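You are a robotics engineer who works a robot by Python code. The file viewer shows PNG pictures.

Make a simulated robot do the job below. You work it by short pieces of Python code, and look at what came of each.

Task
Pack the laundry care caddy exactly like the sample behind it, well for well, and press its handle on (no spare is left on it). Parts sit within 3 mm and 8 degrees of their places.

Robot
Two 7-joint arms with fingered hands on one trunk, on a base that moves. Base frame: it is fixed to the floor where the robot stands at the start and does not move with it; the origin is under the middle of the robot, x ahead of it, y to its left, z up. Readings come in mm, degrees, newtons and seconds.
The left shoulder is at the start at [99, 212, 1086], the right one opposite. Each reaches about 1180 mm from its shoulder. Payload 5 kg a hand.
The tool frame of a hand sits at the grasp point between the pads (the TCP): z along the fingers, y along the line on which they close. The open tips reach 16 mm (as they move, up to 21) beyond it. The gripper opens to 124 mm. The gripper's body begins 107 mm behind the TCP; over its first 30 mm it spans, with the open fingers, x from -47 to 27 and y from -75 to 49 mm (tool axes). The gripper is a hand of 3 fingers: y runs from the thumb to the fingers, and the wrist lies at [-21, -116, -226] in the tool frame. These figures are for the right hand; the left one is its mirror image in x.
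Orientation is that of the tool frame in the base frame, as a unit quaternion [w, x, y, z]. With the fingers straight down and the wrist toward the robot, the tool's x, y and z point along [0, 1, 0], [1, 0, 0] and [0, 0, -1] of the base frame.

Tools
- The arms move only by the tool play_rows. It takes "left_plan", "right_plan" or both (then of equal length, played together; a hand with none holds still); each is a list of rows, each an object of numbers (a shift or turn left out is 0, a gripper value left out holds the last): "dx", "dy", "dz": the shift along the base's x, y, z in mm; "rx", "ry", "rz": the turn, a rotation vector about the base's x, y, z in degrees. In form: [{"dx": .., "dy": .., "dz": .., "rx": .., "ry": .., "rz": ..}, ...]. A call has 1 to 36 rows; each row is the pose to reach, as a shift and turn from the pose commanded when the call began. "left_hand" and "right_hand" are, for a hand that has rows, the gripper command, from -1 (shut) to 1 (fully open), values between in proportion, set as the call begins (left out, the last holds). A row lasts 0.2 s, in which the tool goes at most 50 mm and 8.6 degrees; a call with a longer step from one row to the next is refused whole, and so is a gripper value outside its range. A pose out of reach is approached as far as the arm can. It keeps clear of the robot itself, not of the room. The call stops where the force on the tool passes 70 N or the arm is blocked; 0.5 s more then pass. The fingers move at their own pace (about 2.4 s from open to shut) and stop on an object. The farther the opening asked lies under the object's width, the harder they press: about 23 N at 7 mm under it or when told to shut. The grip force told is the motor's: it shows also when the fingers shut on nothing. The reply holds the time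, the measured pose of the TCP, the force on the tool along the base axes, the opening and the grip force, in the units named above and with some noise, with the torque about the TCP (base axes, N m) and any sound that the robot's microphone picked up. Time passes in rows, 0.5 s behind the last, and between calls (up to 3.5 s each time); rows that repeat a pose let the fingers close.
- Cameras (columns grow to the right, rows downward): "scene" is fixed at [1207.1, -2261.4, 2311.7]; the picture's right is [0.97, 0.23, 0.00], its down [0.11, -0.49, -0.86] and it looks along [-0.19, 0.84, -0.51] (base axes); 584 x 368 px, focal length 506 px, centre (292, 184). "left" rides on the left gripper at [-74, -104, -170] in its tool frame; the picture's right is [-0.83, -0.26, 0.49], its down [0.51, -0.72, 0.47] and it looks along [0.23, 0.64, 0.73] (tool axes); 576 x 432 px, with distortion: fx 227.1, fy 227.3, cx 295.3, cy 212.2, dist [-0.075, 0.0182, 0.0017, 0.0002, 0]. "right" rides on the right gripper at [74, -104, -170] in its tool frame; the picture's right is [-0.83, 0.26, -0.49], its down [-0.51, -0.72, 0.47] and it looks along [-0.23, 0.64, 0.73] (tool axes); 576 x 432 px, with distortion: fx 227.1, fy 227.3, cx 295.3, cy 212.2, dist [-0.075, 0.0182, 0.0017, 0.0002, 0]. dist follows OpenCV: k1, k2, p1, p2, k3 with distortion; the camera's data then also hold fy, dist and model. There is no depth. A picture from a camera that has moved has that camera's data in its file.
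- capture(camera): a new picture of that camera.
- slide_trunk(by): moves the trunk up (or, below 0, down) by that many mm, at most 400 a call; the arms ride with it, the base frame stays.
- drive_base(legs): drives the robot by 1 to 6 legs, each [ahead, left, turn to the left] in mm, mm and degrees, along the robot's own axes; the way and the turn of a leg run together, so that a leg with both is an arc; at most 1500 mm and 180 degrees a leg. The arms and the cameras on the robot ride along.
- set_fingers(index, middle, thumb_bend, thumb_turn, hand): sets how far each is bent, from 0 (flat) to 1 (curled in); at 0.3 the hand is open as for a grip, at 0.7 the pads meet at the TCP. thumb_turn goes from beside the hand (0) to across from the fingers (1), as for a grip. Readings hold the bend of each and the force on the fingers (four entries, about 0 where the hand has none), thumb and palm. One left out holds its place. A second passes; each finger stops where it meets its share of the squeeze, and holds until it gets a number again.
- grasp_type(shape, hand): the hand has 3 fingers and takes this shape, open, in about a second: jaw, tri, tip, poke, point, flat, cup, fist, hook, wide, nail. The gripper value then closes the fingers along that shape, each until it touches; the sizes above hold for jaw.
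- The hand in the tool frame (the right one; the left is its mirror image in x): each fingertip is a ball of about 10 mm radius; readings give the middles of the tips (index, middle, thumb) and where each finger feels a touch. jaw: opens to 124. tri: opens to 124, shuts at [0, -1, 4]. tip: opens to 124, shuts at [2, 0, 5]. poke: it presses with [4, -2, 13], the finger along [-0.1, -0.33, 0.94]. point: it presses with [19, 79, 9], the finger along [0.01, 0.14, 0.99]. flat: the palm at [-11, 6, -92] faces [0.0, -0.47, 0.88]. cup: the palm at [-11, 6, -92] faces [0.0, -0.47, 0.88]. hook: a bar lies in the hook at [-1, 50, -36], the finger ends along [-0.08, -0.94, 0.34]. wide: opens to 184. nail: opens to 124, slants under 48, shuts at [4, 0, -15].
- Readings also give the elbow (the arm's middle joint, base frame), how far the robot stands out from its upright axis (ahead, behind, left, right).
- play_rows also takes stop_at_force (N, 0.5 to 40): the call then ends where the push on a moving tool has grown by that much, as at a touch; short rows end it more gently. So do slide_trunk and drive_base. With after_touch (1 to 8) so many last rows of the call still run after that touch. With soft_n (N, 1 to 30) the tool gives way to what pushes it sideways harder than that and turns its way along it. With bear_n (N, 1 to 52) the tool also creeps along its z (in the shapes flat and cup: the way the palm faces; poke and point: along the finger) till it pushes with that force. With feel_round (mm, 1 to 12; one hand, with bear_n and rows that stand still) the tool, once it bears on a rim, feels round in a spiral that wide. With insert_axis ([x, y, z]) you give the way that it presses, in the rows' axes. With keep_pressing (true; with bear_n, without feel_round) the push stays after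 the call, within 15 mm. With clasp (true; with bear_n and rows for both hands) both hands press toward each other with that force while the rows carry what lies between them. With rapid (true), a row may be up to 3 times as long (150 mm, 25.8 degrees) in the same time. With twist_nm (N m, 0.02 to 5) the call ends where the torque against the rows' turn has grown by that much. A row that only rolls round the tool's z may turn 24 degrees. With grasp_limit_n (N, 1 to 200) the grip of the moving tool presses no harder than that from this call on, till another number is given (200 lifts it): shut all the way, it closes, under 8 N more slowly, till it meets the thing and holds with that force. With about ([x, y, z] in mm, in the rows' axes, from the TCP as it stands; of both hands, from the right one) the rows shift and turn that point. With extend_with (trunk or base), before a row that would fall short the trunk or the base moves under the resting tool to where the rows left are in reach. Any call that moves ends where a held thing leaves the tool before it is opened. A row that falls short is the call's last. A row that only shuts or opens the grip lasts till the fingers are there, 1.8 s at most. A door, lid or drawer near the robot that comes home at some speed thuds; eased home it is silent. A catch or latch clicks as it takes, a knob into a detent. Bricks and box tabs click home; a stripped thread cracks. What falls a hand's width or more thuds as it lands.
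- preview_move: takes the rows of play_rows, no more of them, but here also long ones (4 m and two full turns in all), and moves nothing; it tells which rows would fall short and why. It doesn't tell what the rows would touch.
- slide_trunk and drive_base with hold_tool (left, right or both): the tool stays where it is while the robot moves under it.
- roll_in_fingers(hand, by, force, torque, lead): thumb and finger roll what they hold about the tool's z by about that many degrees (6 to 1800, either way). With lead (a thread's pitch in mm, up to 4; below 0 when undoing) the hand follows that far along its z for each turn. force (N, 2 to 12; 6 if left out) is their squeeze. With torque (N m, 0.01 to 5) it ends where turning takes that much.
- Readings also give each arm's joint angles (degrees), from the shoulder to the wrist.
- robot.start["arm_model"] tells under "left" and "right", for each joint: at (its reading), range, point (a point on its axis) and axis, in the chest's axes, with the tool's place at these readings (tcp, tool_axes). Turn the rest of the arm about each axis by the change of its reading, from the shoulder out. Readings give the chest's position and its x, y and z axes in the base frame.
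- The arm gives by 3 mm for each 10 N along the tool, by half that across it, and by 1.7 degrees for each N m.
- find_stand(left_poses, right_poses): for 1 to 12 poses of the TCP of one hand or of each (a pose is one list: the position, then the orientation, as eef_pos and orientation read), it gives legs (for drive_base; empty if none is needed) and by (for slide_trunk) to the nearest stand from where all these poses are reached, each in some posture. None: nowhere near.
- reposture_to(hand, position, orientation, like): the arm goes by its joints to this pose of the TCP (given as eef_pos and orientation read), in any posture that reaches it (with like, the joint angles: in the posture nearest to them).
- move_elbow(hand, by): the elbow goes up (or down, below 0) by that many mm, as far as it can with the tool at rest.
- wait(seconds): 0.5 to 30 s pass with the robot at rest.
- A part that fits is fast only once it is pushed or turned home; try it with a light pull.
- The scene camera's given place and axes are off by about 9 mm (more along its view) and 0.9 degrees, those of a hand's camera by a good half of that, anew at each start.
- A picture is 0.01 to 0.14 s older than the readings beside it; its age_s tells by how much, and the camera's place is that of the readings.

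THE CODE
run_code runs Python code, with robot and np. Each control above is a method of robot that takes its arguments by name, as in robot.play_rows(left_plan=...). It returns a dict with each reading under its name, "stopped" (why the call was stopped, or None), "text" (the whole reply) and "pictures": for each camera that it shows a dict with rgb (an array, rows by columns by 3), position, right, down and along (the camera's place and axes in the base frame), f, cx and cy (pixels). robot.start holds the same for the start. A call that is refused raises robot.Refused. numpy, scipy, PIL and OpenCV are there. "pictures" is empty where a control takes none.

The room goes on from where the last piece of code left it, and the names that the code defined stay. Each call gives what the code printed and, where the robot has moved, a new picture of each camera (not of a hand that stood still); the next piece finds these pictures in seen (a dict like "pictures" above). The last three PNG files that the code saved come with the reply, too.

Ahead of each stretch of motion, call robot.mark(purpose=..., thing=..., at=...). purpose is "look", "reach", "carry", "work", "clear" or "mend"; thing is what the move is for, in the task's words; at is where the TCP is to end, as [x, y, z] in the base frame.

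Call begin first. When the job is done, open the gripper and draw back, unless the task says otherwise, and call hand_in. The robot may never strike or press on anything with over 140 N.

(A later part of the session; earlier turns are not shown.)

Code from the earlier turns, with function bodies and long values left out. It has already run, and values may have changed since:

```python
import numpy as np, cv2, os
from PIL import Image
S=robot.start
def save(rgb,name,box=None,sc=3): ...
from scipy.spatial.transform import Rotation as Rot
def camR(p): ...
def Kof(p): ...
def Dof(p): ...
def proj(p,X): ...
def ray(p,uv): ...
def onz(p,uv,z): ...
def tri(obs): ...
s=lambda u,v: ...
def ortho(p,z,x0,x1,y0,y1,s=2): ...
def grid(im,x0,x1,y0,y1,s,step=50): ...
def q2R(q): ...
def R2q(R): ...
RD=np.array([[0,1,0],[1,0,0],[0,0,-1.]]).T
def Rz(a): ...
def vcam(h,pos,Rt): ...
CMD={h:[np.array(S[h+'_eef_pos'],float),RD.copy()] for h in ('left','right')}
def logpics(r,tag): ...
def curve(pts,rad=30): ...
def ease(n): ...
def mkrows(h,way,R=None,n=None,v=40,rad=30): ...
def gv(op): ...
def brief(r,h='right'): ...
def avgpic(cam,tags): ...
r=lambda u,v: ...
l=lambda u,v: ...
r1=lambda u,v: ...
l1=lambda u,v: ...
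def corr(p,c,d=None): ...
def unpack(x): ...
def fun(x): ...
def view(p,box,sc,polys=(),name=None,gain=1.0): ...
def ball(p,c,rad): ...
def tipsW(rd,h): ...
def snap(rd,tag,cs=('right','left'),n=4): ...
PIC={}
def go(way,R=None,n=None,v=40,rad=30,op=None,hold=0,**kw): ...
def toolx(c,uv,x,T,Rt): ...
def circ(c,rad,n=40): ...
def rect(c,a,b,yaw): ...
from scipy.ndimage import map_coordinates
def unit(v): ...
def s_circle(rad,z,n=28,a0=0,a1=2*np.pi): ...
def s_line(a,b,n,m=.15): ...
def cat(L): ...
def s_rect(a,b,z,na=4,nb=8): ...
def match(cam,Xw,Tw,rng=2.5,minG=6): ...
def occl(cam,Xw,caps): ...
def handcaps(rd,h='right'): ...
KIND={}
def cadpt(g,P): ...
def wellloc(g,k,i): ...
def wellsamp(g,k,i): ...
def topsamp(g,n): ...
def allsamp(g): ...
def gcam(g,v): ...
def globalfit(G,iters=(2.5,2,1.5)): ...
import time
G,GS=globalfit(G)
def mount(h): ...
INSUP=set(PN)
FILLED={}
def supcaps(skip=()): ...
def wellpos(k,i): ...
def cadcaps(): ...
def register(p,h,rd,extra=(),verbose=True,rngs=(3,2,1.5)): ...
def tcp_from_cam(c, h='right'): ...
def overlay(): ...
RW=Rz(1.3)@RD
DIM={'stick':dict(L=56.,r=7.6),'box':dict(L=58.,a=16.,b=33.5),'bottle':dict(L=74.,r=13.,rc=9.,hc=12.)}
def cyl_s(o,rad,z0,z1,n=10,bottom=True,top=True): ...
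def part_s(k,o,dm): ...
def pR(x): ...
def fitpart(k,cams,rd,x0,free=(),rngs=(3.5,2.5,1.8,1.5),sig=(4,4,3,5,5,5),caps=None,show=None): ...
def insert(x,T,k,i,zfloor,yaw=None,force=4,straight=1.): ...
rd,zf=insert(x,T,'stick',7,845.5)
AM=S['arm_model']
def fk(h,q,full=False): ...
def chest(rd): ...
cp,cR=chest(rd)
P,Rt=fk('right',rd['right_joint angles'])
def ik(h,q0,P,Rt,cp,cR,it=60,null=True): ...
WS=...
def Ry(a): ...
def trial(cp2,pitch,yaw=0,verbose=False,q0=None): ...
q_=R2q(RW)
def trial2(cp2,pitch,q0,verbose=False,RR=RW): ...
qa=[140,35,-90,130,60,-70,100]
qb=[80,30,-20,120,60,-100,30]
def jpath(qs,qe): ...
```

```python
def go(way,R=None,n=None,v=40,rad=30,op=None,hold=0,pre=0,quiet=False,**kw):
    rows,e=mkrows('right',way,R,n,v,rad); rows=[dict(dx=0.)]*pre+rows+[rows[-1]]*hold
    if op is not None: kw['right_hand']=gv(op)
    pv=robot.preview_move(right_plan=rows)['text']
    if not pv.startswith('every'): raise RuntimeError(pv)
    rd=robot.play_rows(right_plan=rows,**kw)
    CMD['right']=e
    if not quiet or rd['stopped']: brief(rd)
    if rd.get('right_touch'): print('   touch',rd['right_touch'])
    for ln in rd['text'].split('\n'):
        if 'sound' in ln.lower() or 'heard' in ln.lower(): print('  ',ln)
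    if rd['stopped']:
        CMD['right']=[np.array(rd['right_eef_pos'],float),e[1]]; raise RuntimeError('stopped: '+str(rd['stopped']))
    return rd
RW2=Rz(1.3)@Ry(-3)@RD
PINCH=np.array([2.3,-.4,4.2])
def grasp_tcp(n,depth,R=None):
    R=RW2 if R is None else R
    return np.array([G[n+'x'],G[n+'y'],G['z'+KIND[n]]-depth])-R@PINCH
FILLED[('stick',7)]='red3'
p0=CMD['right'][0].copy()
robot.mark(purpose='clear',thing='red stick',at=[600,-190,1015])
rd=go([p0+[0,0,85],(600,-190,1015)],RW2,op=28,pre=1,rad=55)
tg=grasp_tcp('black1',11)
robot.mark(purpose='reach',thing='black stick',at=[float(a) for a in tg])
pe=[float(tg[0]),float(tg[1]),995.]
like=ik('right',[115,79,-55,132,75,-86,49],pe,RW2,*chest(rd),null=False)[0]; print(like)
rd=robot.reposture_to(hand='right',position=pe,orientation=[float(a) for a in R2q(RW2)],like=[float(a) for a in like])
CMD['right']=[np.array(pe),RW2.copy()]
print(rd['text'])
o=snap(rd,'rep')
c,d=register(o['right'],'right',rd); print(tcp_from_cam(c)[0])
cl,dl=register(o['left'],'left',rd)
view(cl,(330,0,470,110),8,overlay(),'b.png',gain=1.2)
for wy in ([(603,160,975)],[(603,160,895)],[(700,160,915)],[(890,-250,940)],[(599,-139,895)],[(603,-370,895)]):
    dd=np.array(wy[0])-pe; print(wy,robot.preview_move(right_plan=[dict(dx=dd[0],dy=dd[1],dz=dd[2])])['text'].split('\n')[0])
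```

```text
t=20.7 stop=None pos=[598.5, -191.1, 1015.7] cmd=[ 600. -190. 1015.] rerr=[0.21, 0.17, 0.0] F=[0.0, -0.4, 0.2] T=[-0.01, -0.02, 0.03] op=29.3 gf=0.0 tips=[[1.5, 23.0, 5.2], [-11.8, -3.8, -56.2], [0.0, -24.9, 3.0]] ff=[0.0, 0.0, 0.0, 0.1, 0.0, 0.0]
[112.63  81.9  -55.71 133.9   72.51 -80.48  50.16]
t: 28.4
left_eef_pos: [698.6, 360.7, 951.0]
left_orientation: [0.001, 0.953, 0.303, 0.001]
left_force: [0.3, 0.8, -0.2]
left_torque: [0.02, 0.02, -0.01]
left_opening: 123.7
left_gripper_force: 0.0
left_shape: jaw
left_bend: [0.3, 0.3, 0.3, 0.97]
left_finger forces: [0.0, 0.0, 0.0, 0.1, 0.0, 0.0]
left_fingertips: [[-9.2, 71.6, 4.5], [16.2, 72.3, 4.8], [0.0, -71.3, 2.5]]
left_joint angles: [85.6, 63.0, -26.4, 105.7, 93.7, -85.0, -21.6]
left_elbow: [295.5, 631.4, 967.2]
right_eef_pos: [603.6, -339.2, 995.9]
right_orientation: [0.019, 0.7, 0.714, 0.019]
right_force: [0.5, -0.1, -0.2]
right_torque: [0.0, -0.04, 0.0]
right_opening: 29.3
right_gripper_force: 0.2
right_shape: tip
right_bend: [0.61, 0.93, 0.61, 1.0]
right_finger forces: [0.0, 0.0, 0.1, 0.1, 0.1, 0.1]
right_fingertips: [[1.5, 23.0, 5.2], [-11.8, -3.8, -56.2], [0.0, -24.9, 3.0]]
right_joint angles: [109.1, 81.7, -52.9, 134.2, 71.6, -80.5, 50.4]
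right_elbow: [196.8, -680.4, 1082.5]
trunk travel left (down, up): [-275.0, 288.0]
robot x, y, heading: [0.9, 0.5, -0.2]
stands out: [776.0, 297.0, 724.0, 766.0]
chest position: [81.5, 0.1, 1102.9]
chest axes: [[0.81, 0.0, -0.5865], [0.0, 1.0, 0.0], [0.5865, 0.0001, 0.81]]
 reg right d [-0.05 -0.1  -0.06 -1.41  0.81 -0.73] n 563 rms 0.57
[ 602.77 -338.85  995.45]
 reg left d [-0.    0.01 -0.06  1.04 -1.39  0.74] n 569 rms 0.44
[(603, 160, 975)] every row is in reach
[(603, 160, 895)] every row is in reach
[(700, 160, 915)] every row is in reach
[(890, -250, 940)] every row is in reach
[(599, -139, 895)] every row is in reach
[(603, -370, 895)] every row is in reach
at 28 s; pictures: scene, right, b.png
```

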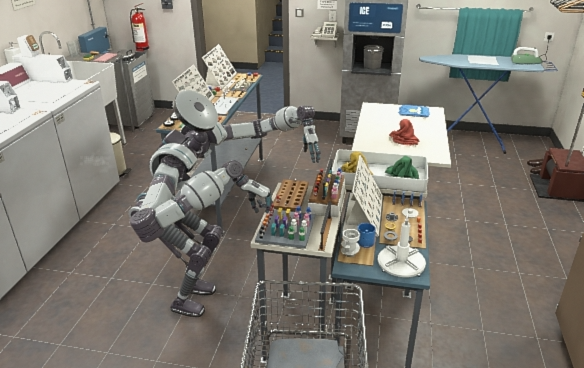

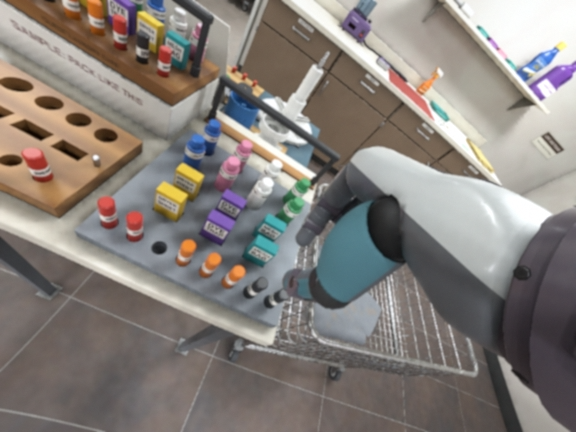

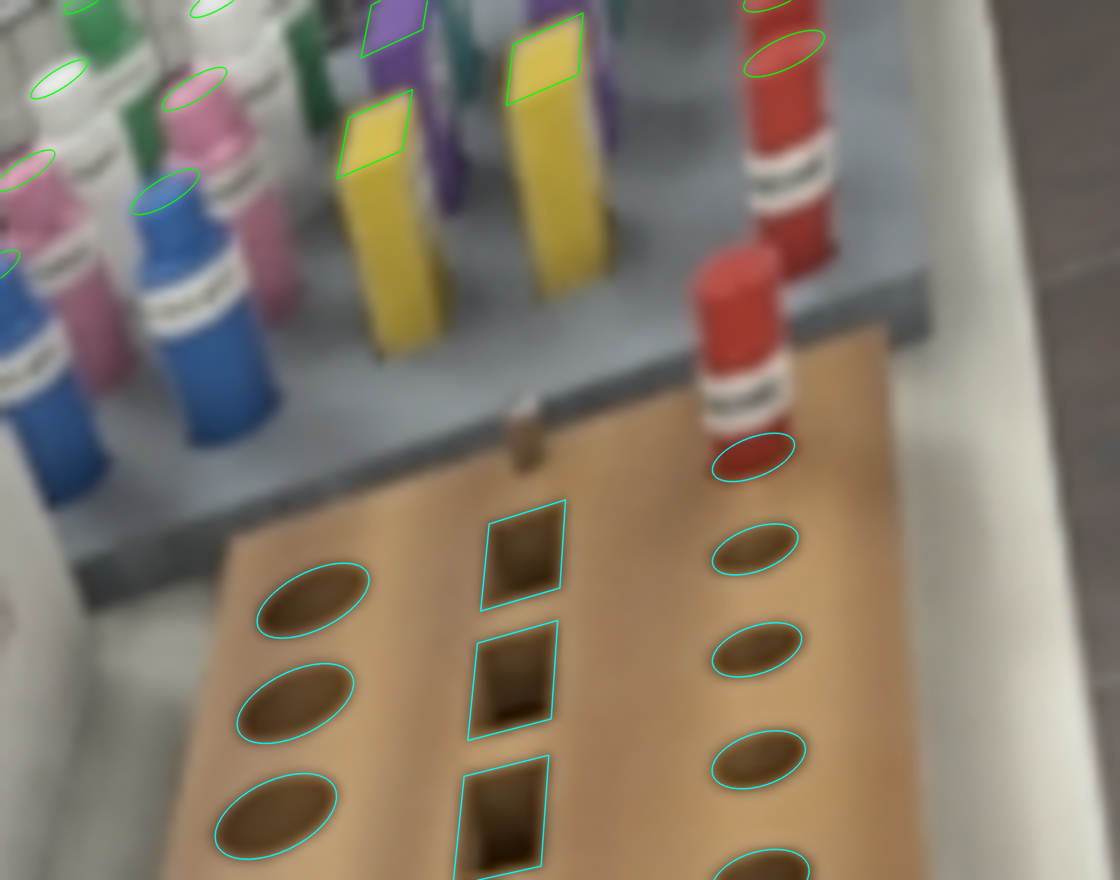

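```python
fitpart('stick',[c,cl],rd,np.r_[wellpos('stick',7)[:2],847,0,0,0],caps=[]) if False else None
_f=FILLED.pop(('stick',7)); xs7=fitpart('stick',[c,cl],rd,np.r_[wellpos('stick',7)[:2],847,0,0,0],caps=[(wellpos('stick',7)-[0,0,16],wellpos('stick',7)-[0,0,6],11)]); FILLED[('stick',7)]=_f
def look(rd,tag,left=True):
    o=snap(rd,tag,('right','left') if left else ('right',))
    c,d=register(o['right'],'right',rd,verbose=False); T,Rt=tcp_from_cam(c); cl=None
    if left: cl,dl=register(o['left'],'left',rd,verbose=False)
    print(' look',tag,'T',T,'reading',rd['right_eef_pos'],'d',d)
    PIC[tag].update(c=c,cl=cl,T=T)
    return c,cl,T
def pick(n,depth,via=(),R=None,op=None,force=10,rad=35,pre=0,guard=None,bias=(0,0,0),v=40):
    R=RW2 if R is None else R
    tg=grasp_tcp(n,depth,R)+bias
    robot.mark(purpose='reach',thing=NAME(n),at=[float(a) for a in tg])
    kw={} if guard is None else dict(stop_at_force=guard)
    rd=go(list(via)+[tg],R,op=op,rad=rad,pre=pre,v=v,**kw)
    c,_,T=look(rd,n+'pre',False)
    Tm=.6*T+.4*np.array(rd['right_eef_pos']); e=tg-Tm; e[2]=0; print(' grasp error',e)
    if np.linalg.norm(e)>3.5 or max(rd['right_finger forces'])>1: raise RuntimeError('check before closing')
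    if np.linalg.norm(e)<.7: e*=0
    rd=go([CMD['right'][0]+e],n=1,op=0,grasp_limit_n=force)
    INSUP.discard(n); HELD.update(n=n,Tpick=Tm+e,R=R)
    return rd
HELD={}
def NAME(n): return n.rstrip('FB123')+' '+KIND[n]
def carry(i,lift=78,foot=10,rad=(32,35),via=None):
    n=HELD['n']; k=KIND[n]; p0=CMD['right'][0].copy(); w=wellpos(k,i); R=CMD['right'][1]
    zfoot0=G['z'+k]-DIM[k]['L']; off=np.array([G[n+'x'],G[n+'y'],zfoot0])-HELD['Tpick']
    hv=w+[0,0,foot]-off
    robot.mark(purpose='carry',thing=NAME(n),at=[float(hv[0]),float(hv[1]),float(p0[2])])
    way=[p0+[0,0,lift]]+([] if via is None else list(via))+[np.r_[hv[:2],p0[2]+lift],hv]
    rd=go(way,rad=list(rad) if via is None else 32,v=40)
    c,cl,T=look(rd,n+'hov')
    x=fitpart(k,[c,cl],rd,np.r_[T+off,0,0,G['byaw']],show='a.png')
    print(' foot - well',x[:3]-w,'joints',rd['right_joint angles'])
    HELD.update(x=x,T=T,i=i); PIC[n+'hov']['x']=x
    return rd
rd=pick('black1',11,v=30)
rd=carry(6)
```

```text
part [606.6  -49.95 846.85   0.5    0.35   0.03] sd [0.58 1.13 0.31 1.43 0.74 5.  ] n [34, 33] rms 1.13
t=30.1 stop=None pos=[602.4, -339.9, 896.7] cmd=[ 603.52 -338.9   895.78] rerr=[-0.03, -0.08, -0.17] F=[-0.7, -0.3, 0.0] T=[-0.02, -0.03, 0.01] op=29.3 gf=0.0 tips=[[1.5, 23.0, 5.2], [-11.8, -3.8, -56.2], [0.0, -24.9, 3.0]] ff=[0.0, 0.0, 0.1, 0.0, 0.0, 0.0]
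 look black1pre T [ 603.09 -339.29  896.55] reading [602.4, -339.9, 896.7] d [-0.04 -0.02 -0.09 -1.08  0.65  0.31]
 grasp error [0.71 0.64 0.  ]
t=31.5 stop=None pos=[604.5, -337.6, 895.6] cmd=[ 604.23 -338.26  895.78] rerr=[-0.03, -0.08, -0.17] F=[0.1, -0.2, 0.4] T=[0.0, 0.03, 0.01] op=14.1 gf=9.6 tips=[[3.0, 16.2, 4.0], [-12.7, -5.2, -60.9], [-0.1, -15.7, 3.6]] ff=[7.4, 0.1, 0.0, 0.0, 7.3, 0.1]
   touch [[1.6, 9.8, 4.4], None, [2.2, -7.4, 4.4]]
t=35.4 stop=None pos=[606.1, -18.1, 923.5] cmd=[606.57 -16.93 923.41] rerr=[-0.03, -0.08, -0.17] F=[-0.4, 0.1, 0.0] T=[0.02, -0.02, -0.02] op=13.0 gf=9.9 tips=[[3.0, 16.2, 4.0], [-11.8, -1.5, -71.5], [1.1, -15.2, 2.4]] ff=[7.8, 0.1, 0.0, 0.0, 7.8, 0.0]
   touch [[3.4, 9.5, 4.3], None, [3.3, -7.2, 4.8]]
 look black1hov T [607.16 -18.43 923.59] reading [606.1, -18.1, 923.5] d [-0.07 -0.   -0.01 -0.1  -0.75 -0.7 ]
 part [607.71 -15.83 874.85  -0.75   2.62   1.38] sd [0.25 0.3  0.24 0.44 0.45 5.  ] n [35, 41] rms 0.88
 foot - well [ 1.38 -1.2  11.78] joints [122.2, 38.1, -78.4, 134.9, 53.9, -100.2, 88.6]
at 35 s; pictures: scene, right, a.png
```

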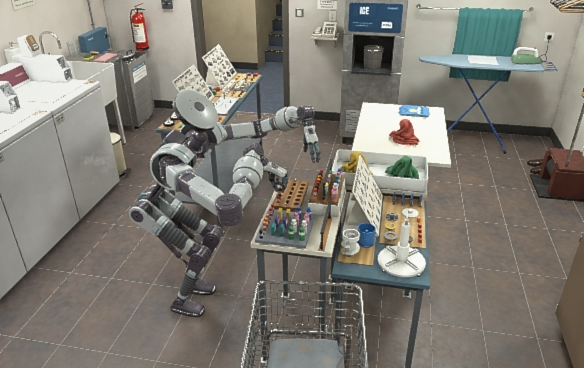

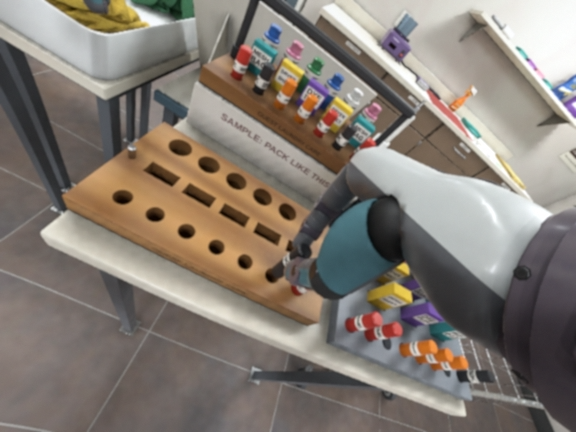

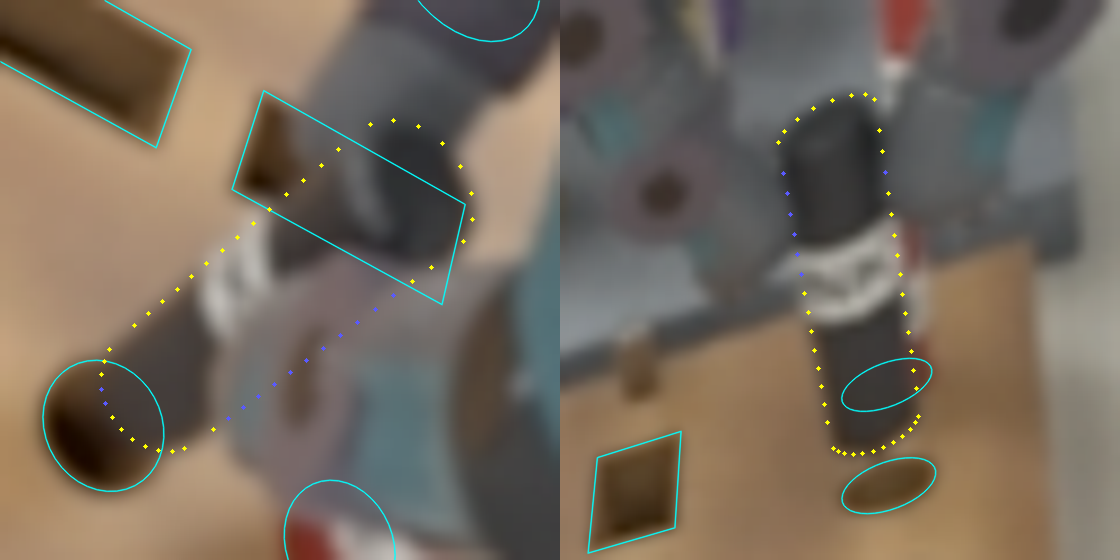

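```python
ZF=846.6
def seat(straight=.8,force=4,yaw=None):
    n=HELD['n']; k=KIND[n]
    rd,zf=insert(HELD['x'],HELD['T'],k,HELD['i'],ZF,yaw=(G['cyaw'] if k=='box' else None),force=force,straight=straight)
    if zf>ZF+2.5:
        c,cl,T=look(rd,n+'stuck'); x0=HELD['x'].copy(); x0[:3]=np.r_[wellpos(k,HELD['i'])[:2],zf]; x0[3:5]=0
        x=fitpart(k,[c,cl],rd,x0,show='a.png'); print(' foot - well',x[:3]-wellpos(k,HELD['i'])); HELD.update(x=x,T=T)
        raise RuntimeError('not seated')
    FILLED[(k,HELD['i'])]=n
    return rd
rd=seat()
```

```text
t=37.4 stop=None pos=[604.8, -15.7, 894.3] cmd=[603.41 -16.24 895.08] rerr=[-0.03, -0.33, -0.07] F=[0.2, 0.3, 1.3] T=[0.03, -0.01, -0.03] op=13.0 gf=10.0 tips=[[3.0, 16.2, 4.0], [-11.8, -1.5, -71.5], [1.1, -15.2, 2.4]] ff=[8.0, 0.0, 0.1, 0.0, 8.0, 0.0]
  foot z about 845.8 [[3.4, 9.6, 4.3], None, [3.2, -7.0, 3.9]]
at 37 s; pictures: scene, right
```

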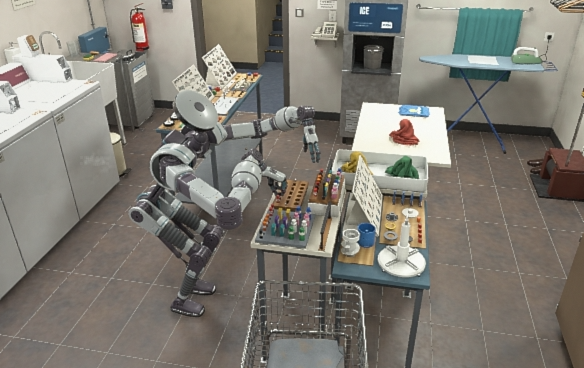

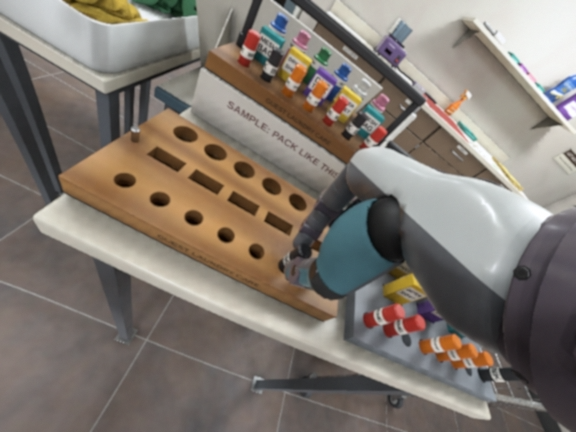

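```python
def release(op=28):
    robot.mark(purpose='clear',thing=NAME(HELD['n']),at=[float(a) for a in CMD['right'][0]])
    rd=go([CMD['right'][0]],n=1,op=op,quiet=True)
    if max(rd['right_finger forces'])>1: brief(rd); raise RuntimeError('still touching')
    return rd
def nextpick(n,depth,zt=955,op=None,**kw):
    p0=CMD['right'][0]; tg=grasp_tcp(n,depth,kw.get('R'))
    return pick(n,depth,via=[np.r_[p0[:2],zt],np.r_[tg[:2],zt]],op=op,**kw)
PINCH=np.array([2.4,.3,4.2])
release(); rd=nextpick('red2',11); rd=carry(5)
```

```text
t=41.6 stop=None pos=[598.7, -174.9, 896.0] cmd=[ 599.19 -174.27  895.74] rerr=[-0.03, -0.24, -0.0] F=[-0.3, 0.1, -0.6] T=[0.03, 0.01, -0.03] op=27.2 gf=0.0 tips=[[1.6, 23.9, 5.3], [-12.7, -3.8, -56.5], [0.5, -25.2, 3.9]] ff=[0.0, 0.1, 0.0, 0.0, 0.0, 0.1]
 look red2pre T [ 597.96 -175.42  896.25] reading [598.7, -174.9, 896.0] d [-0.09  0.07 -0.08 -0.03  0.29 -0.4 ]
 grasp error [0.93 0.94 0.  ]
t=42.2 stop=None pos=[599.3, -174.1, 895.0] cmd=[ 600.12 -173.33  895.74] rerr=[0.13, -0.24, -0.0] F=[-0.1, -0.3, 0.5] T=[0.02, 0.01, 0.01] op=13.3 gf=0.0 tips=[[2.7, 16.9, 5.1], [-12.7, -3.8, -56.5], [0.3, -17.8, 3.9]] ff=[0.6, 0.0, 0.0, 0.0, 0.6, 0.1]
   touch [[4.1, 7.5, 5.4], None, [1.6, -8.0, 4.1]]
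t=45.1 stop=None pos=[604.4, 18.9, 923.3] cmd=[605.08  17.92 922.95] rerr=[0.13, 0.08, -0.0] F=[-0.9, -0.5, -0.5] T=[-0.01, 0.03, -0.01] op=11.5 gf=9.7 tips=[[2.9, 14.3, 4.7], [-11.5, -2.6, -71.0], [-0.6, -15.7, 3.0]] ff=[8.6, 0.0, 0.0, 0.0, 8.5, 0.0]
   touch [[3.8, 8.0, 4.4], None, [2.0, -7.9, 5.0]]
 look red2hov T [604.57  19.09 922.82] reading [604.4, 18.9, 923.3] d [-0.   -0.03 -0.05 -0.38 -0.18 -0.48]
 part [603.8   22.19 874.72  -1.49   2.25   1.3 ] sd [0.23 0.33 0.33 0.45 0.39 5.  ] n [37, 45] rms 1.19
 foot - well [-1.75  1.86 11.66] joints [123.4, 32.8, -79.8, 132.7, 54.1, -101.6, 91.6]
at 45 s; pictures: scene, right, a.png
```

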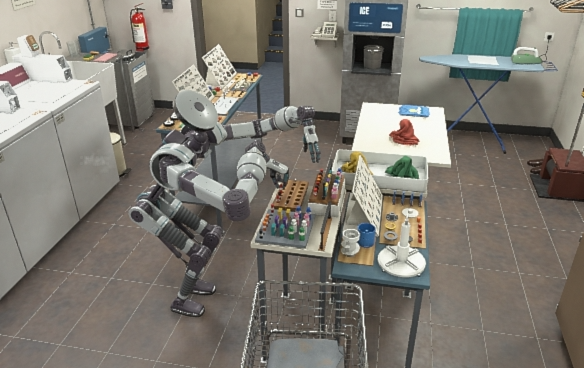

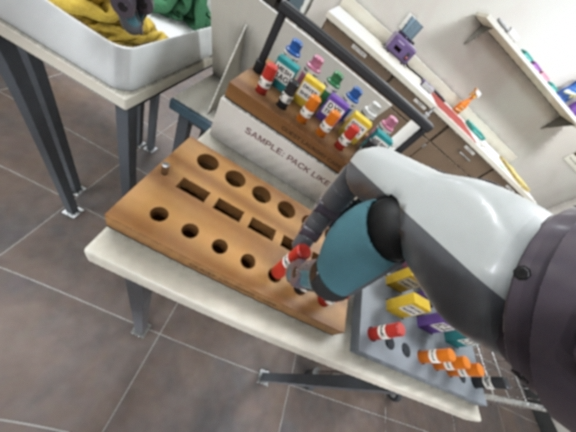

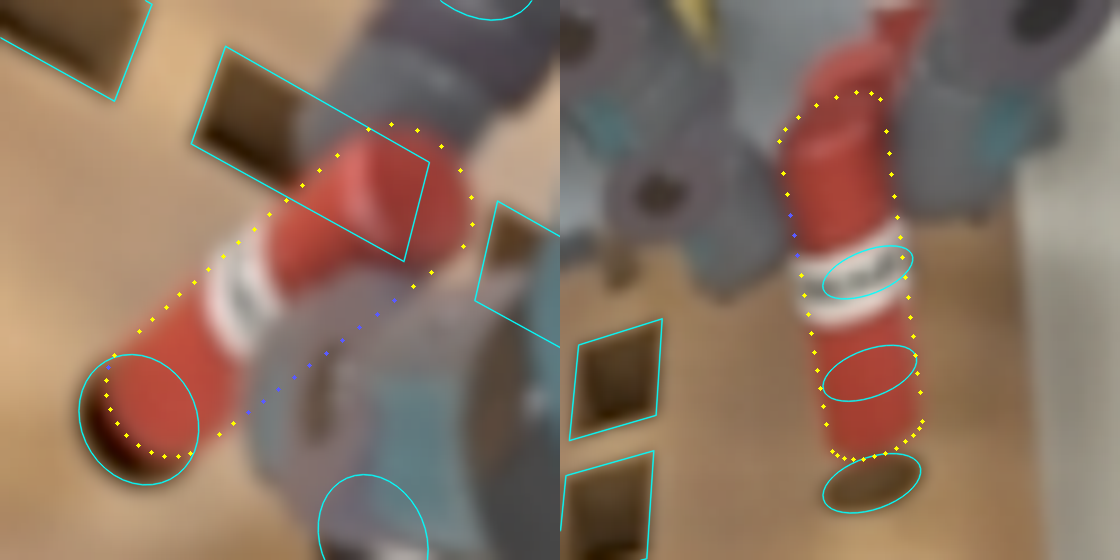

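```python
from scipy.optimize import minimize
def feat(rgb):
    f=rgb.astype(float)+8; s=f.sum(-1,keepdims=True); return np.concatenate([f/s/.045,np.log(s)/.45],-1)
def coarse(k,cams,rd,x0,hc,sig):
    dm=DIM[k]; D_=[]; R=pR(x0)
    for c in cams:
        o=R.T@(c['position']-x0[:3]); X_,T_=part_s(k,o,dm); Xw=X_@R.T+x0[:3]
        vis=~occl(c,Xw,[(a,b,r_-1.) for a,b,r_ in hc])
        zz=np.linspace(3,dm['L']*.35,8); dirn=unit([o[0],o[1],0]); core=np.array([dirn*4+[0,0,z] for z in zz])@R.T+x0[:3]
        okc=~occl(c,core,[(a,b,r_+1) for a,b,r_ in hc]); core=core[okc] if okc.sum()>=2 else core[:3]
        F=feat(c['rgb']); uv=np.clip(np.round(proj(c,core)).astype(int),0,[575,431]); pro=np.median(F[uv[:,1],uv[:,0]],0)
        Pm=cv2.GaussianBlur(np.exp(-.5*((F-pro)**2).sum(-1)/1.6**2),(0,0),.8)
        uv=proj(c,Xw); t=unit(proj(c,Xw+T_@R.T*.3)-uv); n=np.c_[t[:,1],-t[:,0]]
        hull=cv2.convexHull(uv.astype(np.float32)); 
        di=np.array([cv2.pointPolygonTest(hull,tuple(map(float,u)),True) for u in uv+2*n]); do=np.array([cv2.pointPolygonTest(hull,tuple(map(float,u)),True) for u in uv-2*n])
        n*=np.where(di<do,1,-1)[:,None]; vis&=np.minimum(di,do)<(-.5 if k!='bottle' else 3)
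        D_.append((c,X_[vis],n[vis],Pm))
    zp=dm['L']-10; piv=x0[:3]+R[:,2]*zp
    def tox(y):
        x=np.r_[0,0,0,x0[3:6]+y[3:6]]; x[:3]=piv+y[:3]-pR(x)[:,2]*zp; return x
    sg=np.array([1.5,1.5,2,5,3,3 if k=='box' else .01])
    def cost(y):
        x=tox(y); s=0
        for c,X_,n,Pm in D_:
            uv=proj(c,X_@pR(x).T+x[:3])
            for dd in (1.,2.2):
                a,b=uv-dd*n,uv+dd*n; s+=(map_coordinates(Pm,[a[:,1],a[:,0]],order=1)-map_coordinates(Pm,[b[:,1],b[:,0]],order=1)).sum()
        return -s+.7*((y/sg)**2).sum()
    rs=np.random.default_rng(0); Y=rs.normal(size=(500,6))*sg*.9; Y[0]=0; cs=np.array([cost(y) for y in Y])
    best=min((minimize(cost,Y[i],method='Powell',options=dict(maxfev=350,xtol=.05,ftol=1e-3)) for i in np.argsort(cs)[:2]),key=lambda r_:r_.fun)
    x=tox(best.x); print(' coarse',x,'score %.1f'%best.fun); return x
def fit2(k,cams,rd,x0,free=(),show='a.png'):
    xc=coarse(k,cams,rd,np.array(x0,float),handcaps(rd)+cadcaps(),None)
    return fitpart(k,cams,rd,xc,free=free,rngs=(1.8,1.5,1.3),sig=(1.5,1.5,1.5,2,2,2),show=show)
t0=time.time()
for tag in ('black1hov','red2hov'):
    e=PIC[tag]; sv=FILLED.copy()
    if tag=='black1hov': FILLED.pop(('stick',6))
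    x=fit2('stick',[e['c'],e['cl']],e['rd'],np.r_[e['T']+[0,2.4,-48.5],0,0,1.3],show='a.png' if tag=='red2hov' else 'b.png'); FILLED.update(sv)
print(time.time()-t0, x[:3]-wellpos('stick',5))
```

```text
coarse [607.33 -15.8  875.43  -0.75   1.55   1.3 ] score -48.3
 part [607.71 -15.82 874.88  -0.78   2.6    1.3 ] sd [0.24 0.29 0.24 0.43 0.45 2.  ] n [34, 41] rms 0.87
 coarse [604.28  21.29 873.82  -1.71   1.08   1.3 ] score -72.6
 part [603.86  22.09 874.58  -1.55   2.31   1.3 ] sd [0.22 0.32 0.33 0.44 0.39 2.  ] n [37, 45] rms 1.11
1.9969966411590576 [-1.69  1.75 11.52]
at 45 s; pictures: b.png, a.png
```

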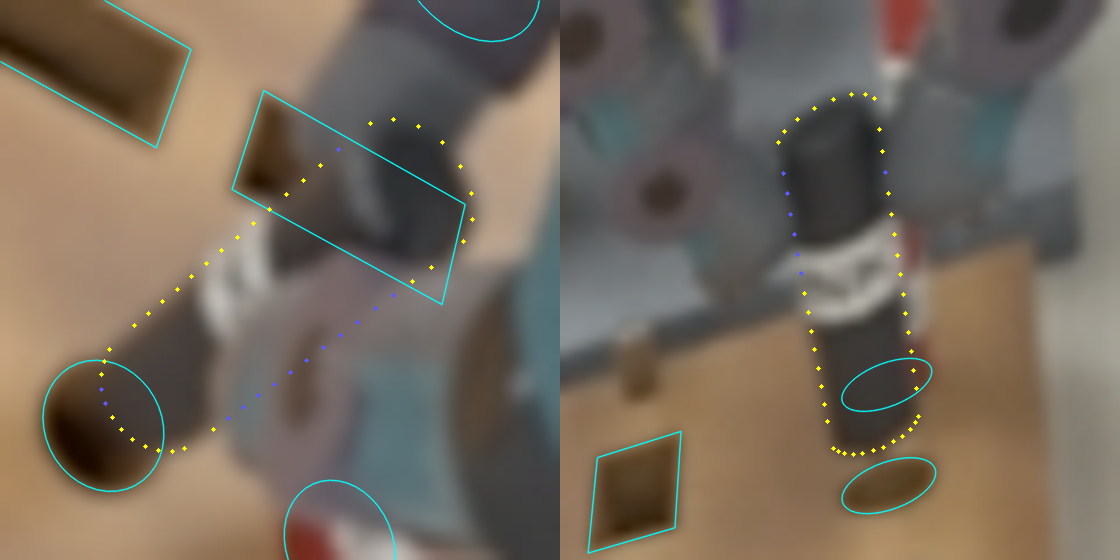

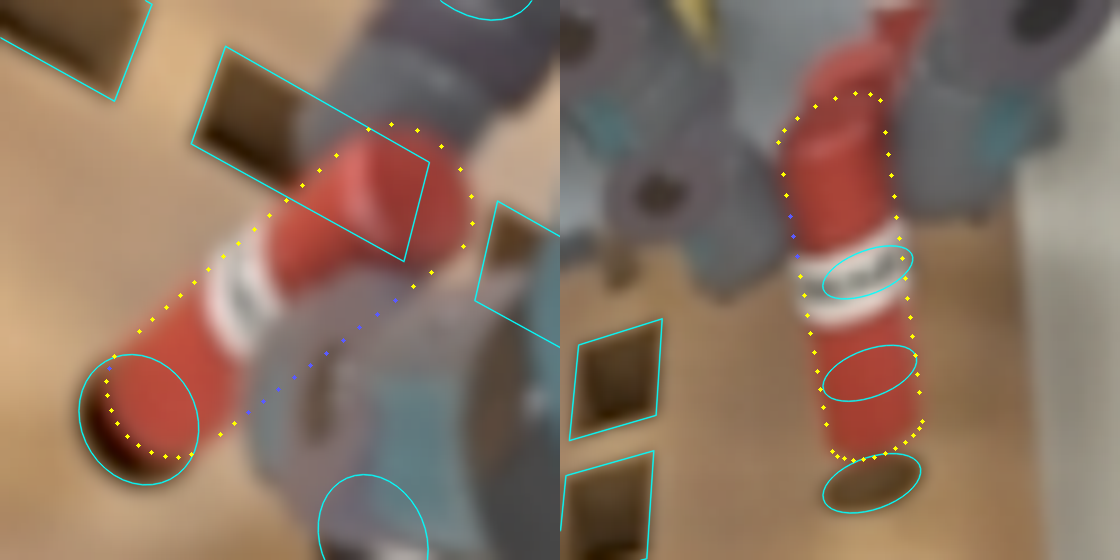

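```python
def fit2(k,cams,rd,x0,free=(),show='a.png'):
    xc=coarse(k,cams,rd,np.array(x0,float),handcaps(rd)+cadcaps(),None)
    xf=fitpart(k,cams,rd,xc,free=free,rngs=(1.8,1.5,1.3),sig=(1.5,1.5,1.5,2,2,2),show=show)
    xf[:6]=.65*xf[:6]+.35*xc; return xf
def pick(n,depth,via=(),R=None,op=None,force=10,rad=35,pre=0,guard=None,bias=(0,0,0),v=40):
    R=RW2 if R is None else R
    tg=grasp_tcp(n,depth,R)+bias
    robot.mark(purpose='reach',thing=NAME(n),at=[float(a) for a in tg])
    kw={} if guard is None else dict(stop_at_force=guard)
    rd=go(list(via)+[tg+CB],R,op=op,rad=rad,pre=pre,v=v,**kw)
    return pinch(n,tg,rd,force)
def pinch(n,tg,rd,force=10):
    c,_,T=look(rd,n+'pre',False)
    Tm=.6*T+.4*np.array(rd['right_eef_pos']); e=tg-Tm; e[2]=0; print(' grasp error',e)
    if np.linalg.norm(e)>3.5 or max(rd['right_finger forces'])>1: raise RuntimeError('check before closing')
    e*=0 if np.linalg.norm(e)<1.2 else .7
    rd=go([CMD['right'][0]+e],n=1,hold=1 if e.any() else 0,op=0,grasp_limit_n=force)
    if min(rd['right_finger forces'][0],rd['right_finger forces'][4])<.45*force: rd=robot.wait(seconds=.5); brief(rd)
    if min(rd['right_finger forces'][0],rd['right_finger forces'][4])<.45*force: raise RuntimeError('no grip')
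    INSUP.discard(n); HELD.update(n=n,Tpick=Tm+e)
    return rd
CB=np.array([.7,.7,-.3])
def carry(i,lift=78,foot=10,rad=(32,35),via=None,free=()):
    n=HELD['n']; k=KIND[n]; p0=CMD['right'][0].copy(); w=wellpos(k,i); R=CMD['right'][1]
    zfoot0=G['z'+k]-DIM[k]['L']; off=np.array([G[n+'x'],G[n+'y'],zfoot0])-HELD['Tpick']
    hv=w+[0,0,foot]-off
    robot.mark(purpose='carry',thing=NAME(n),at=[float(hv[0]),float(hv[1]),float(p0[2])])
    way=[p0+[0,0,lift]]+([] if via is None else list(via))+[np.r_[hv[:2],p0[2]+lift],hv]
    rd=go(way,rad=list(rad) if via is None else 32,v=42)
    c,cl,T=look(rd,n+'hov')
    x=fit2(k,[c,cl],rd,np.r_[T+off,0,0,G['byaw']],free=free)
    print(' foot - well',x[:3]-w,'joints',rd['right_joint angles'])
    HELD.update(x=x,T=T,i=i); PIC[n+'hov']['x']=x
    return rd
HELD['x']=np.array([604.0,21.8,874.4,-1.6,1.9,1.3])
rd=seat()
release(); rd=nextpick('orange1',11); rd=carry(4)
```

```text
t=46.9 stop=None pos=[604.7, 13.8, 894.4] cmd=[605.34  15.38 895.08] rerr=[-0.24, -0.09, -0.06] F=[-1.0, 0.3, 0.6] T=[0.02, 0.01, -0.04] op=11.5 gf=10.3 tips=[[2.9, 14.3, 4.7], [-11.5, -2.6, -71.0], [-0.6, -15.7, 3.0]] ff=[8.3, 0.0, 0.0, 0.0, 9.1, 0.0]
  foot z about 845.9 [[3.6, 7.6, 4.6], None, [1.6, -7.8, 3.7]]
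t=51.9 stop=None pos=[600.6, -237.9, 896.7] cmd=[ 601.21 -239.35  895.44] rerr=[0.29, -0.08, 0.0] F=[-0.2, -0.5, -0.3] T=[0.02, 0.01, -0.01] op=27.6 gf=0.1 tips=[[2.3, 23.4, 5.3], [-12.0, -3.7, -57.1], [-0.1, -25.3, 3.7]] ff=[0.1, 0.0, 0.0, 0.1, 0.1, 0.0]
 look orange1pre T [ 601.09 -238.78  895.99] reading [600.6, -237.9, 896.7] d [-0.02  0.02 -0.09 -0.76  1.31  0.25]
 grasp error [-0.38 -1.62  0.  ]
t=52.7 stop=None pos=[600.6, -239.0, 895.0] cmd=[ 600.94 -240.48  895.44] rerr=[0.29, -0.08, 0.17] F=[-0.1, 0.4, 2.0] T=[-0.03, -0.02, 0.01] op=7.8 gf=6.1 tips=[[3.1, 12.9, 6.1], [-12.0, -3.7, -57.1], [0.2, -18.3, 3.2]] ff=[2.5, 0.0, 0.1, 0.1, 2.1, 0.0]
   touch [[1.6, 5.3, 5.7], None, [1.6, -10.3, 3.9]]
t=53.2 stop=None pos=[600.5, -239.1, 894.5] cmd=[ 600.94 -240.48  895.44] rerr=[0.37, 0.01, 0.17] F=[-1.3, -0.2, 0.4] T=[-0.01, -0.04, 0.0] op=12.3 gf=9.8 tips=[[3.0, 12.2, 5.5], [-12.0, -5.1, -61.7], [0.5, -17.4, 3.3]] ff=[8.6, 0.1, 0.0, 0.0, 8.5, 0.0]
t=56.7 stop=None pos=[603.8, 53.3, 922.4] cmd=[604.4   53.38 923.08] rerr=[-0.11, -0.16, -0.01] F=[0.0, 0.4, 0.0] T=[0.04, 0.04, -0.01] op=10.4 gf=9.8 tips=[[3.0, 12.2, 5.5], [-11.9, -3.0, -70.9], [-0.3, -17.0, 2.7]] ff=[9.1, 0.1, 0.0, 0.0, 8.8, 0.0]
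   touch [[2.5, 6.7, 5.0], None, [1.4, -9.6, 3.6]]
 look orange1hov T [604.33  52.74 922.38] reading [603.8, 53.3, 922.4] d [-0.01 -0.07 -0.09  0.23 -0.26 -0.62]
 coarse [603.82  54.49 872.48   0.18   0.7    1.33] score -68.4
 part [603.19  55.35 874.29   0.08   1.27   1.33] sd [0.23 0.27 0.29 0.4  0.42 2.  ] n [35, 38] rms 0.88
 foot - well [-1.34 -0.26 10.59] joints [127.4, 28.6, -84.7, 130.5, 55.2, -99.8, 95.9]
at 57 s; pictures: scene, right, a.png
```

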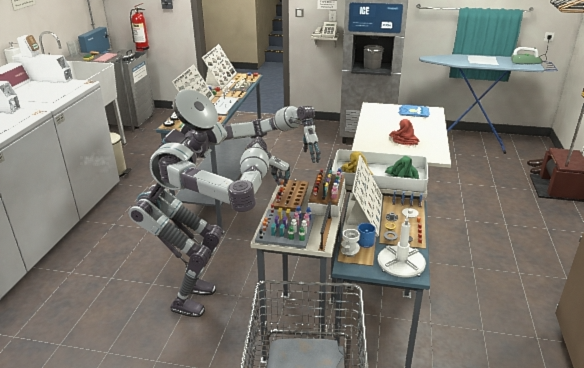

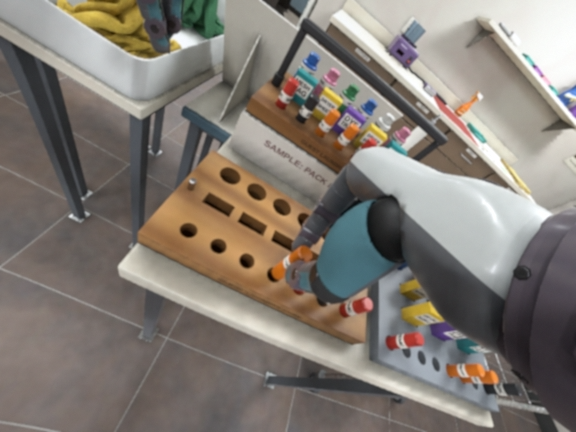

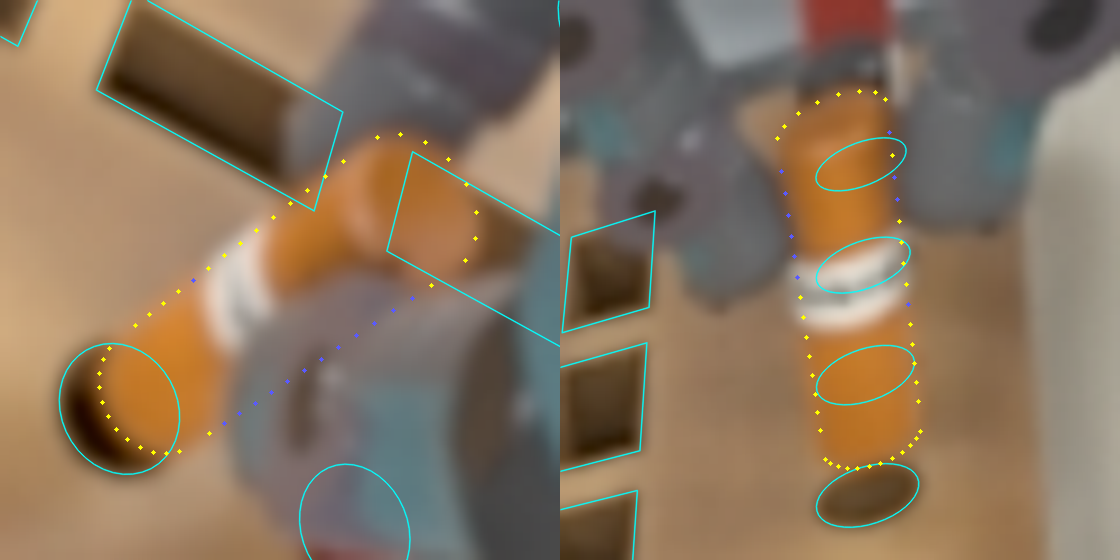

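```python
def pinch(n,tg,rd,force=10):
    c,_,T=look(rd,n+'pre',False)
    Tm=.6*T+.4*np.array(rd['right_eef_pos']); e=tg-Tm; e[2]=0; print(' grasp error',e)
    if np.linalg.norm(e)>3.5 or max(rd['right_finger forces'])>1: raise RuntimeError('check before closing')
    e*=0 if np.linalg.norm(e)<1.9 else .7
    rd=go([CMD['right'][0]+e],n=1,hold=3 if e.any() else 0,op=0,grasp_limit_n=force)
    if min(rd['right_finger forces'][0],rd['right_finger forces'][4])<.45*force: rd=robot.wait(seconds=.5); brief(rd)
    if min(rd['right_finger forces'][0],rd['right_finger forces'][4])<.45*force: raise RuntimeError('no grip')
    INSUP.discard(n); HELD.update(n=n,Tpick=Tm+e)
    return rd
CB=np.array([.6,.2,-.4])
rd=seat()
release(); rd=nextpick('orange2',11); rd=carry(3)
```

```text
t=58.5 stop=None pos=[604.4, 54.5, 895.6] cmd=[605.02  53.72 896.03] rerr=[0.15, 0.37, -0.0] F=[-0.6, 0.2, -0.1] T=[0.0, -0.01, -0.03] op=10.4 gf=10.4 tips=[[3.0, 12.2, 5.5], [-11.9, -3.0, -70.9], [-0.3, -17.0, 2.7]] ff=[9.0, 0.0, 0.0, 0.0, 8.9, 0.0]
  foot z about 846.2 [[1.6, 6.0, 5.6], None, [2.6, -9.6, 3.2]]
t=64.1 stop=None pos=[602.4, -274.3, 895.3] cmd=[ 601.53 -272.73  895.34] rerr=[-0.04, -0.08, 0.08] F=[-0.3, -0.4, -0.6] T=[-0.04, -0.02, 0.0] op=29.3 gf=0.0 tips=[[1.7, 24.6, 5.3], [-12.1, -4.8, -57.3], [-0.3, -24.9, 3.7]] ff=[0.0, 0.0, 0.0, 0.0, 0.0, 0.0]
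 look orange2pre T [ 601.31 -273.72  894.95] reading [602.4, -274.3, 895.3] d [ 0.03 -0.   -0.06 -1.15  0.29  0.72]
 grasp error [-0.82  1.02  0.  ]
t=65.9 stop=None pos=[602.5, -274.5, 895.7] cmd=[ 601.53 -272.73  895.34] rerr=[-0.04, -0.08, 0.08] F=[-0.4, -0.1, 0.3] T=[0.03, -0.01, 0.0] op=13.0 gf=10.2 tips=[[3.4, 15.1, 4.3], [-12.9, -4.6, -64.8], [-0.9, -15.4, 3.8]] ff=[7.9, 0.0, 0.0, 0.1, 7.9, 0.0]
   touch [[3.4, 8.1, 4.0], None, [2.4, -7.0, 3.9]]
t=69.8 stop=None pos=[606.1, 85.9, 923.2] cmd=[604.32  86.84 921.9 ] rerr=[-0.04, -0.08, 0.08] F=[0.1, 0.5, 0.5] T=[0.03, 0.0, -0.01] op=12.9 gf=9.8 tips=[[3.4, 15.1, 4.3], [-13.0, -2.9, -72.3], [0.7, -15.5, 2.5]] ff=[7.9, 0.0, 0.0, 0.1, 8.1, 0.1]
   touch [[4.3, 7.6, 3.6], None, [2.6, -7.0, 3.5]]
 look orange2hov T [605.73  85.7  922.06] reading [606.1, 85.9, 923.2] d [ 0.   -0.03 -0.04 -0.33  0.21 -2.24]
 coarse [606.17  90.06 873.77   0.16   0.26   1.33] score -69.6
 part [606.04  90.4  874.21  -0.2    2.25   1.33] sd [0.19 0.25 0.28 0.36 0.37 2.  ] n [36, 43] rms 0.87
 foot - well [ 2.13  0.   10.99] joints [128.5, 24.2, -85.5, 127.7, 55.5, -100.2, 97.6]
at 70 s; pictures: scene, right, a.png
```

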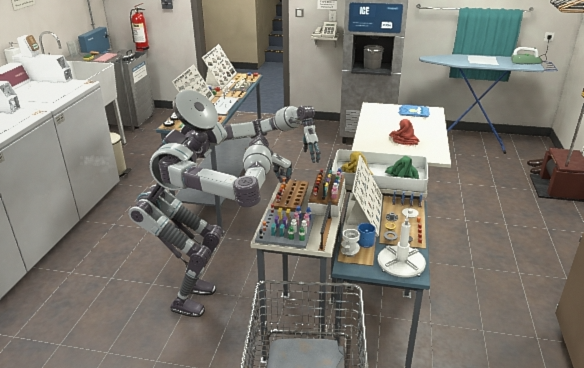

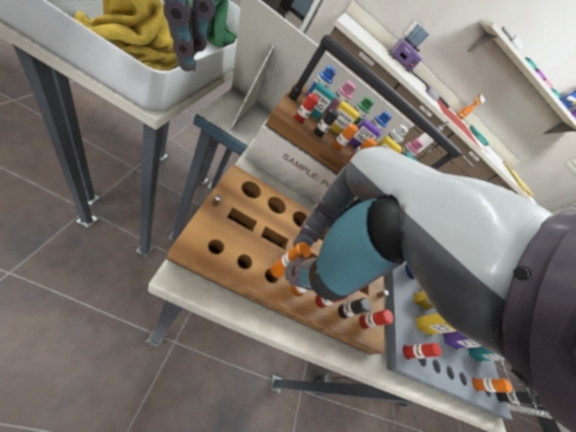

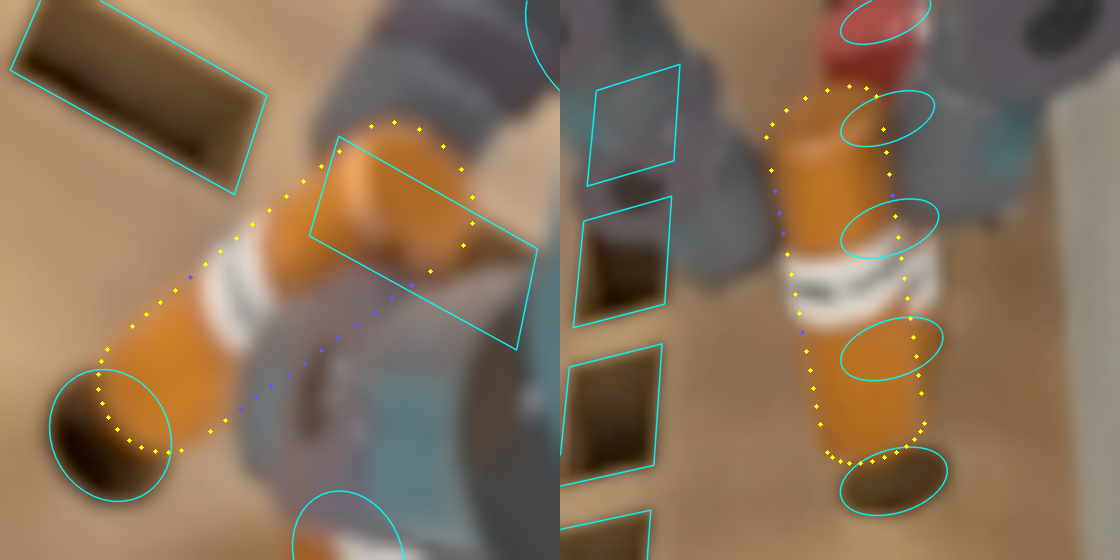

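```python
def seat(straight=.8,force=4,yaw=None,fr=.6):
    n=HELD['n']; k=KIND[n]; x=HELD['x'].copy(); T=HELD['T'].copy()
    e=(T-CMD['right'][0])*fr; e[2]=0; x[:3]-=e; T-=e     # most of the arm's present offset won't persist
    rd,zf=insert(x,T,k,HELD['i'],ZF,yaw=(G['cyaw'] if k=='box' else None),force=force,straight=straight)
    if zf>ZF+2.5:
        c,cl,T=look(rd,n+'stuck'); x0=HELD['x'].copy(); x0[:3]=np.r_[wellpos(k,HELD['i'])[:2],zf]; x0[3:5]=0
        x=fitpart(k,[c,cl],rd,x0,show='a.png'); print(' foot - well',x[:3]-wellpos(k,HELD['i'])); HELD.update(x=x,T=T)
        raise RuntimeError('not seated')
    c,cl,T=look(rd,n+'in'); ims=[]
    for cc in (c,cl):
        u=proj(cc,wellpos(k,HELD['i'])+[0,0,18])[0].astype(int); ims.append(view(cc,(u[0]-40,u[1]-40,u[0]+40,u[1]+40),5,overlay(),gain=1.2))
    Image.fromarray(np.hstack(ims)).save('b.png')
    FILLED[(k,HELD['i'])]=n
    return rd
CB=np.array([.3,.4,-.3])
rd=seat()
release(); rd=nextpick('black2',11); rd=carry(2)
```

```text
t=71.6 stop=None pos=[601.6, 86.1, 894.1] cmd=[601.99  86.1  894.42] rerr=[0.16, 0.11, 0.09] F=[-0.7, -0.3, 0.9] T=[0.0, 0.0, 0.0] op=12.8 gf=10.0 tips=[[3.4, 15.1, 4.3], [-13.0, -2.9, -72.3], [0.6, -15.2, 2.8]] ff=[7.9, 0.0, 0.0, 0.0, 8.3, 0.0]
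  foot z about 846.3 [[4.2, 8.2, 3.4], None, [2.0, -7.1, 4.0]]
 look orange2in T [602.44  86.04 894.46] reading [601.6, 86.1, 894.1] d [-0.05  0.   -0.03  0.78 -0.47 -0.46]
t=78.1 stop=None pos=[602.6, -371.7, 895.8] cmd=[ 603.81 -371.75  895.44] rerr=[0.06, -0.16, -0.24] F=[0.6, -0.1, -0.1] T=[-0.01, 0.03, 0.0] op=28.7 gf=0.0 tips=[[1.5, 23.4, 5.4], [-13.0, -4.2, -57.4], [-0.4, -25.7, 3.4]] ff=[0.1, 0.1, 0.0, 0.1, 0.0, 0.0]
 look black2pre T [ 603.37 -371.76  895.1 ] reading [602.6, -371.7, 895.8] d [ 0.11 -0.07 -0.07 -1.74 -0.04  0.24]
 grasp error [ 0.45 -0.42  0.  ]
t=79.7 stop=None pos=[602.6, -371.6, 895.9] cmd=[ 603.81 -371.75  895.44] rerr=[0.06, -0.16, -0.24] F=[0.0, -0.6, 0.0] T=[-0.02, -0.01, -0.03] op=14.1 gf=10.0 tips=[[3.4, 14.0, 5.3], [-11.9, -4.2, -64.1], [0.2, -16.6, 3.5]] ff=[8.4, 0.1, 0.0, 0.1, 8.4, 0.0]
   touch [[3.1, 6.6, 4.2], None, [1.8, -9.3, 3.5]]
t=84.7 stop=None pos=[601.3, 123.6, 921.5] cmd=[602.25 123.25 922.18] rerr=[0.05, -0.16, -0.16] F=[0.1, 0.7, 0.0] T=[0.05, 0.03, 0.01] op=12.6 gf=10.1 tips=[[3.4, 14.0, 5.3], [-12.1, -3.3, -70.2], [0.2, -16.6, 3.5]] ff=[8.0, 0.0, 0.1, 0.0, 8.0, 0.0]
   touch [[2.4, 7.2, 4.4], None, [2.5, -9.4, 4.3]]
 look black2hov T [603.59 123.56 921.4 ] reading [601.3, 123.6, 921.5] d [-0.02 -0.03 -0.1  -0.09 -0.17 -0.41]
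 coarse [603.5  124.97 872.12  -0.51   1.35   1.33] score -62.1
 part [603.81 125.62 872.65  -0.1    0.63   1.33] sd [0.22 0.27 0.32 0.46 0.4  2.  ] n [33, 38] rms 1.00
 foot - well [0.53 0.15 9.4 ] joints [130.1, 19.2, -87.2, 124.6, 56.3, -100.1, 100.4]
at 85 s; pictures: scene, right, b.png, a.png
```

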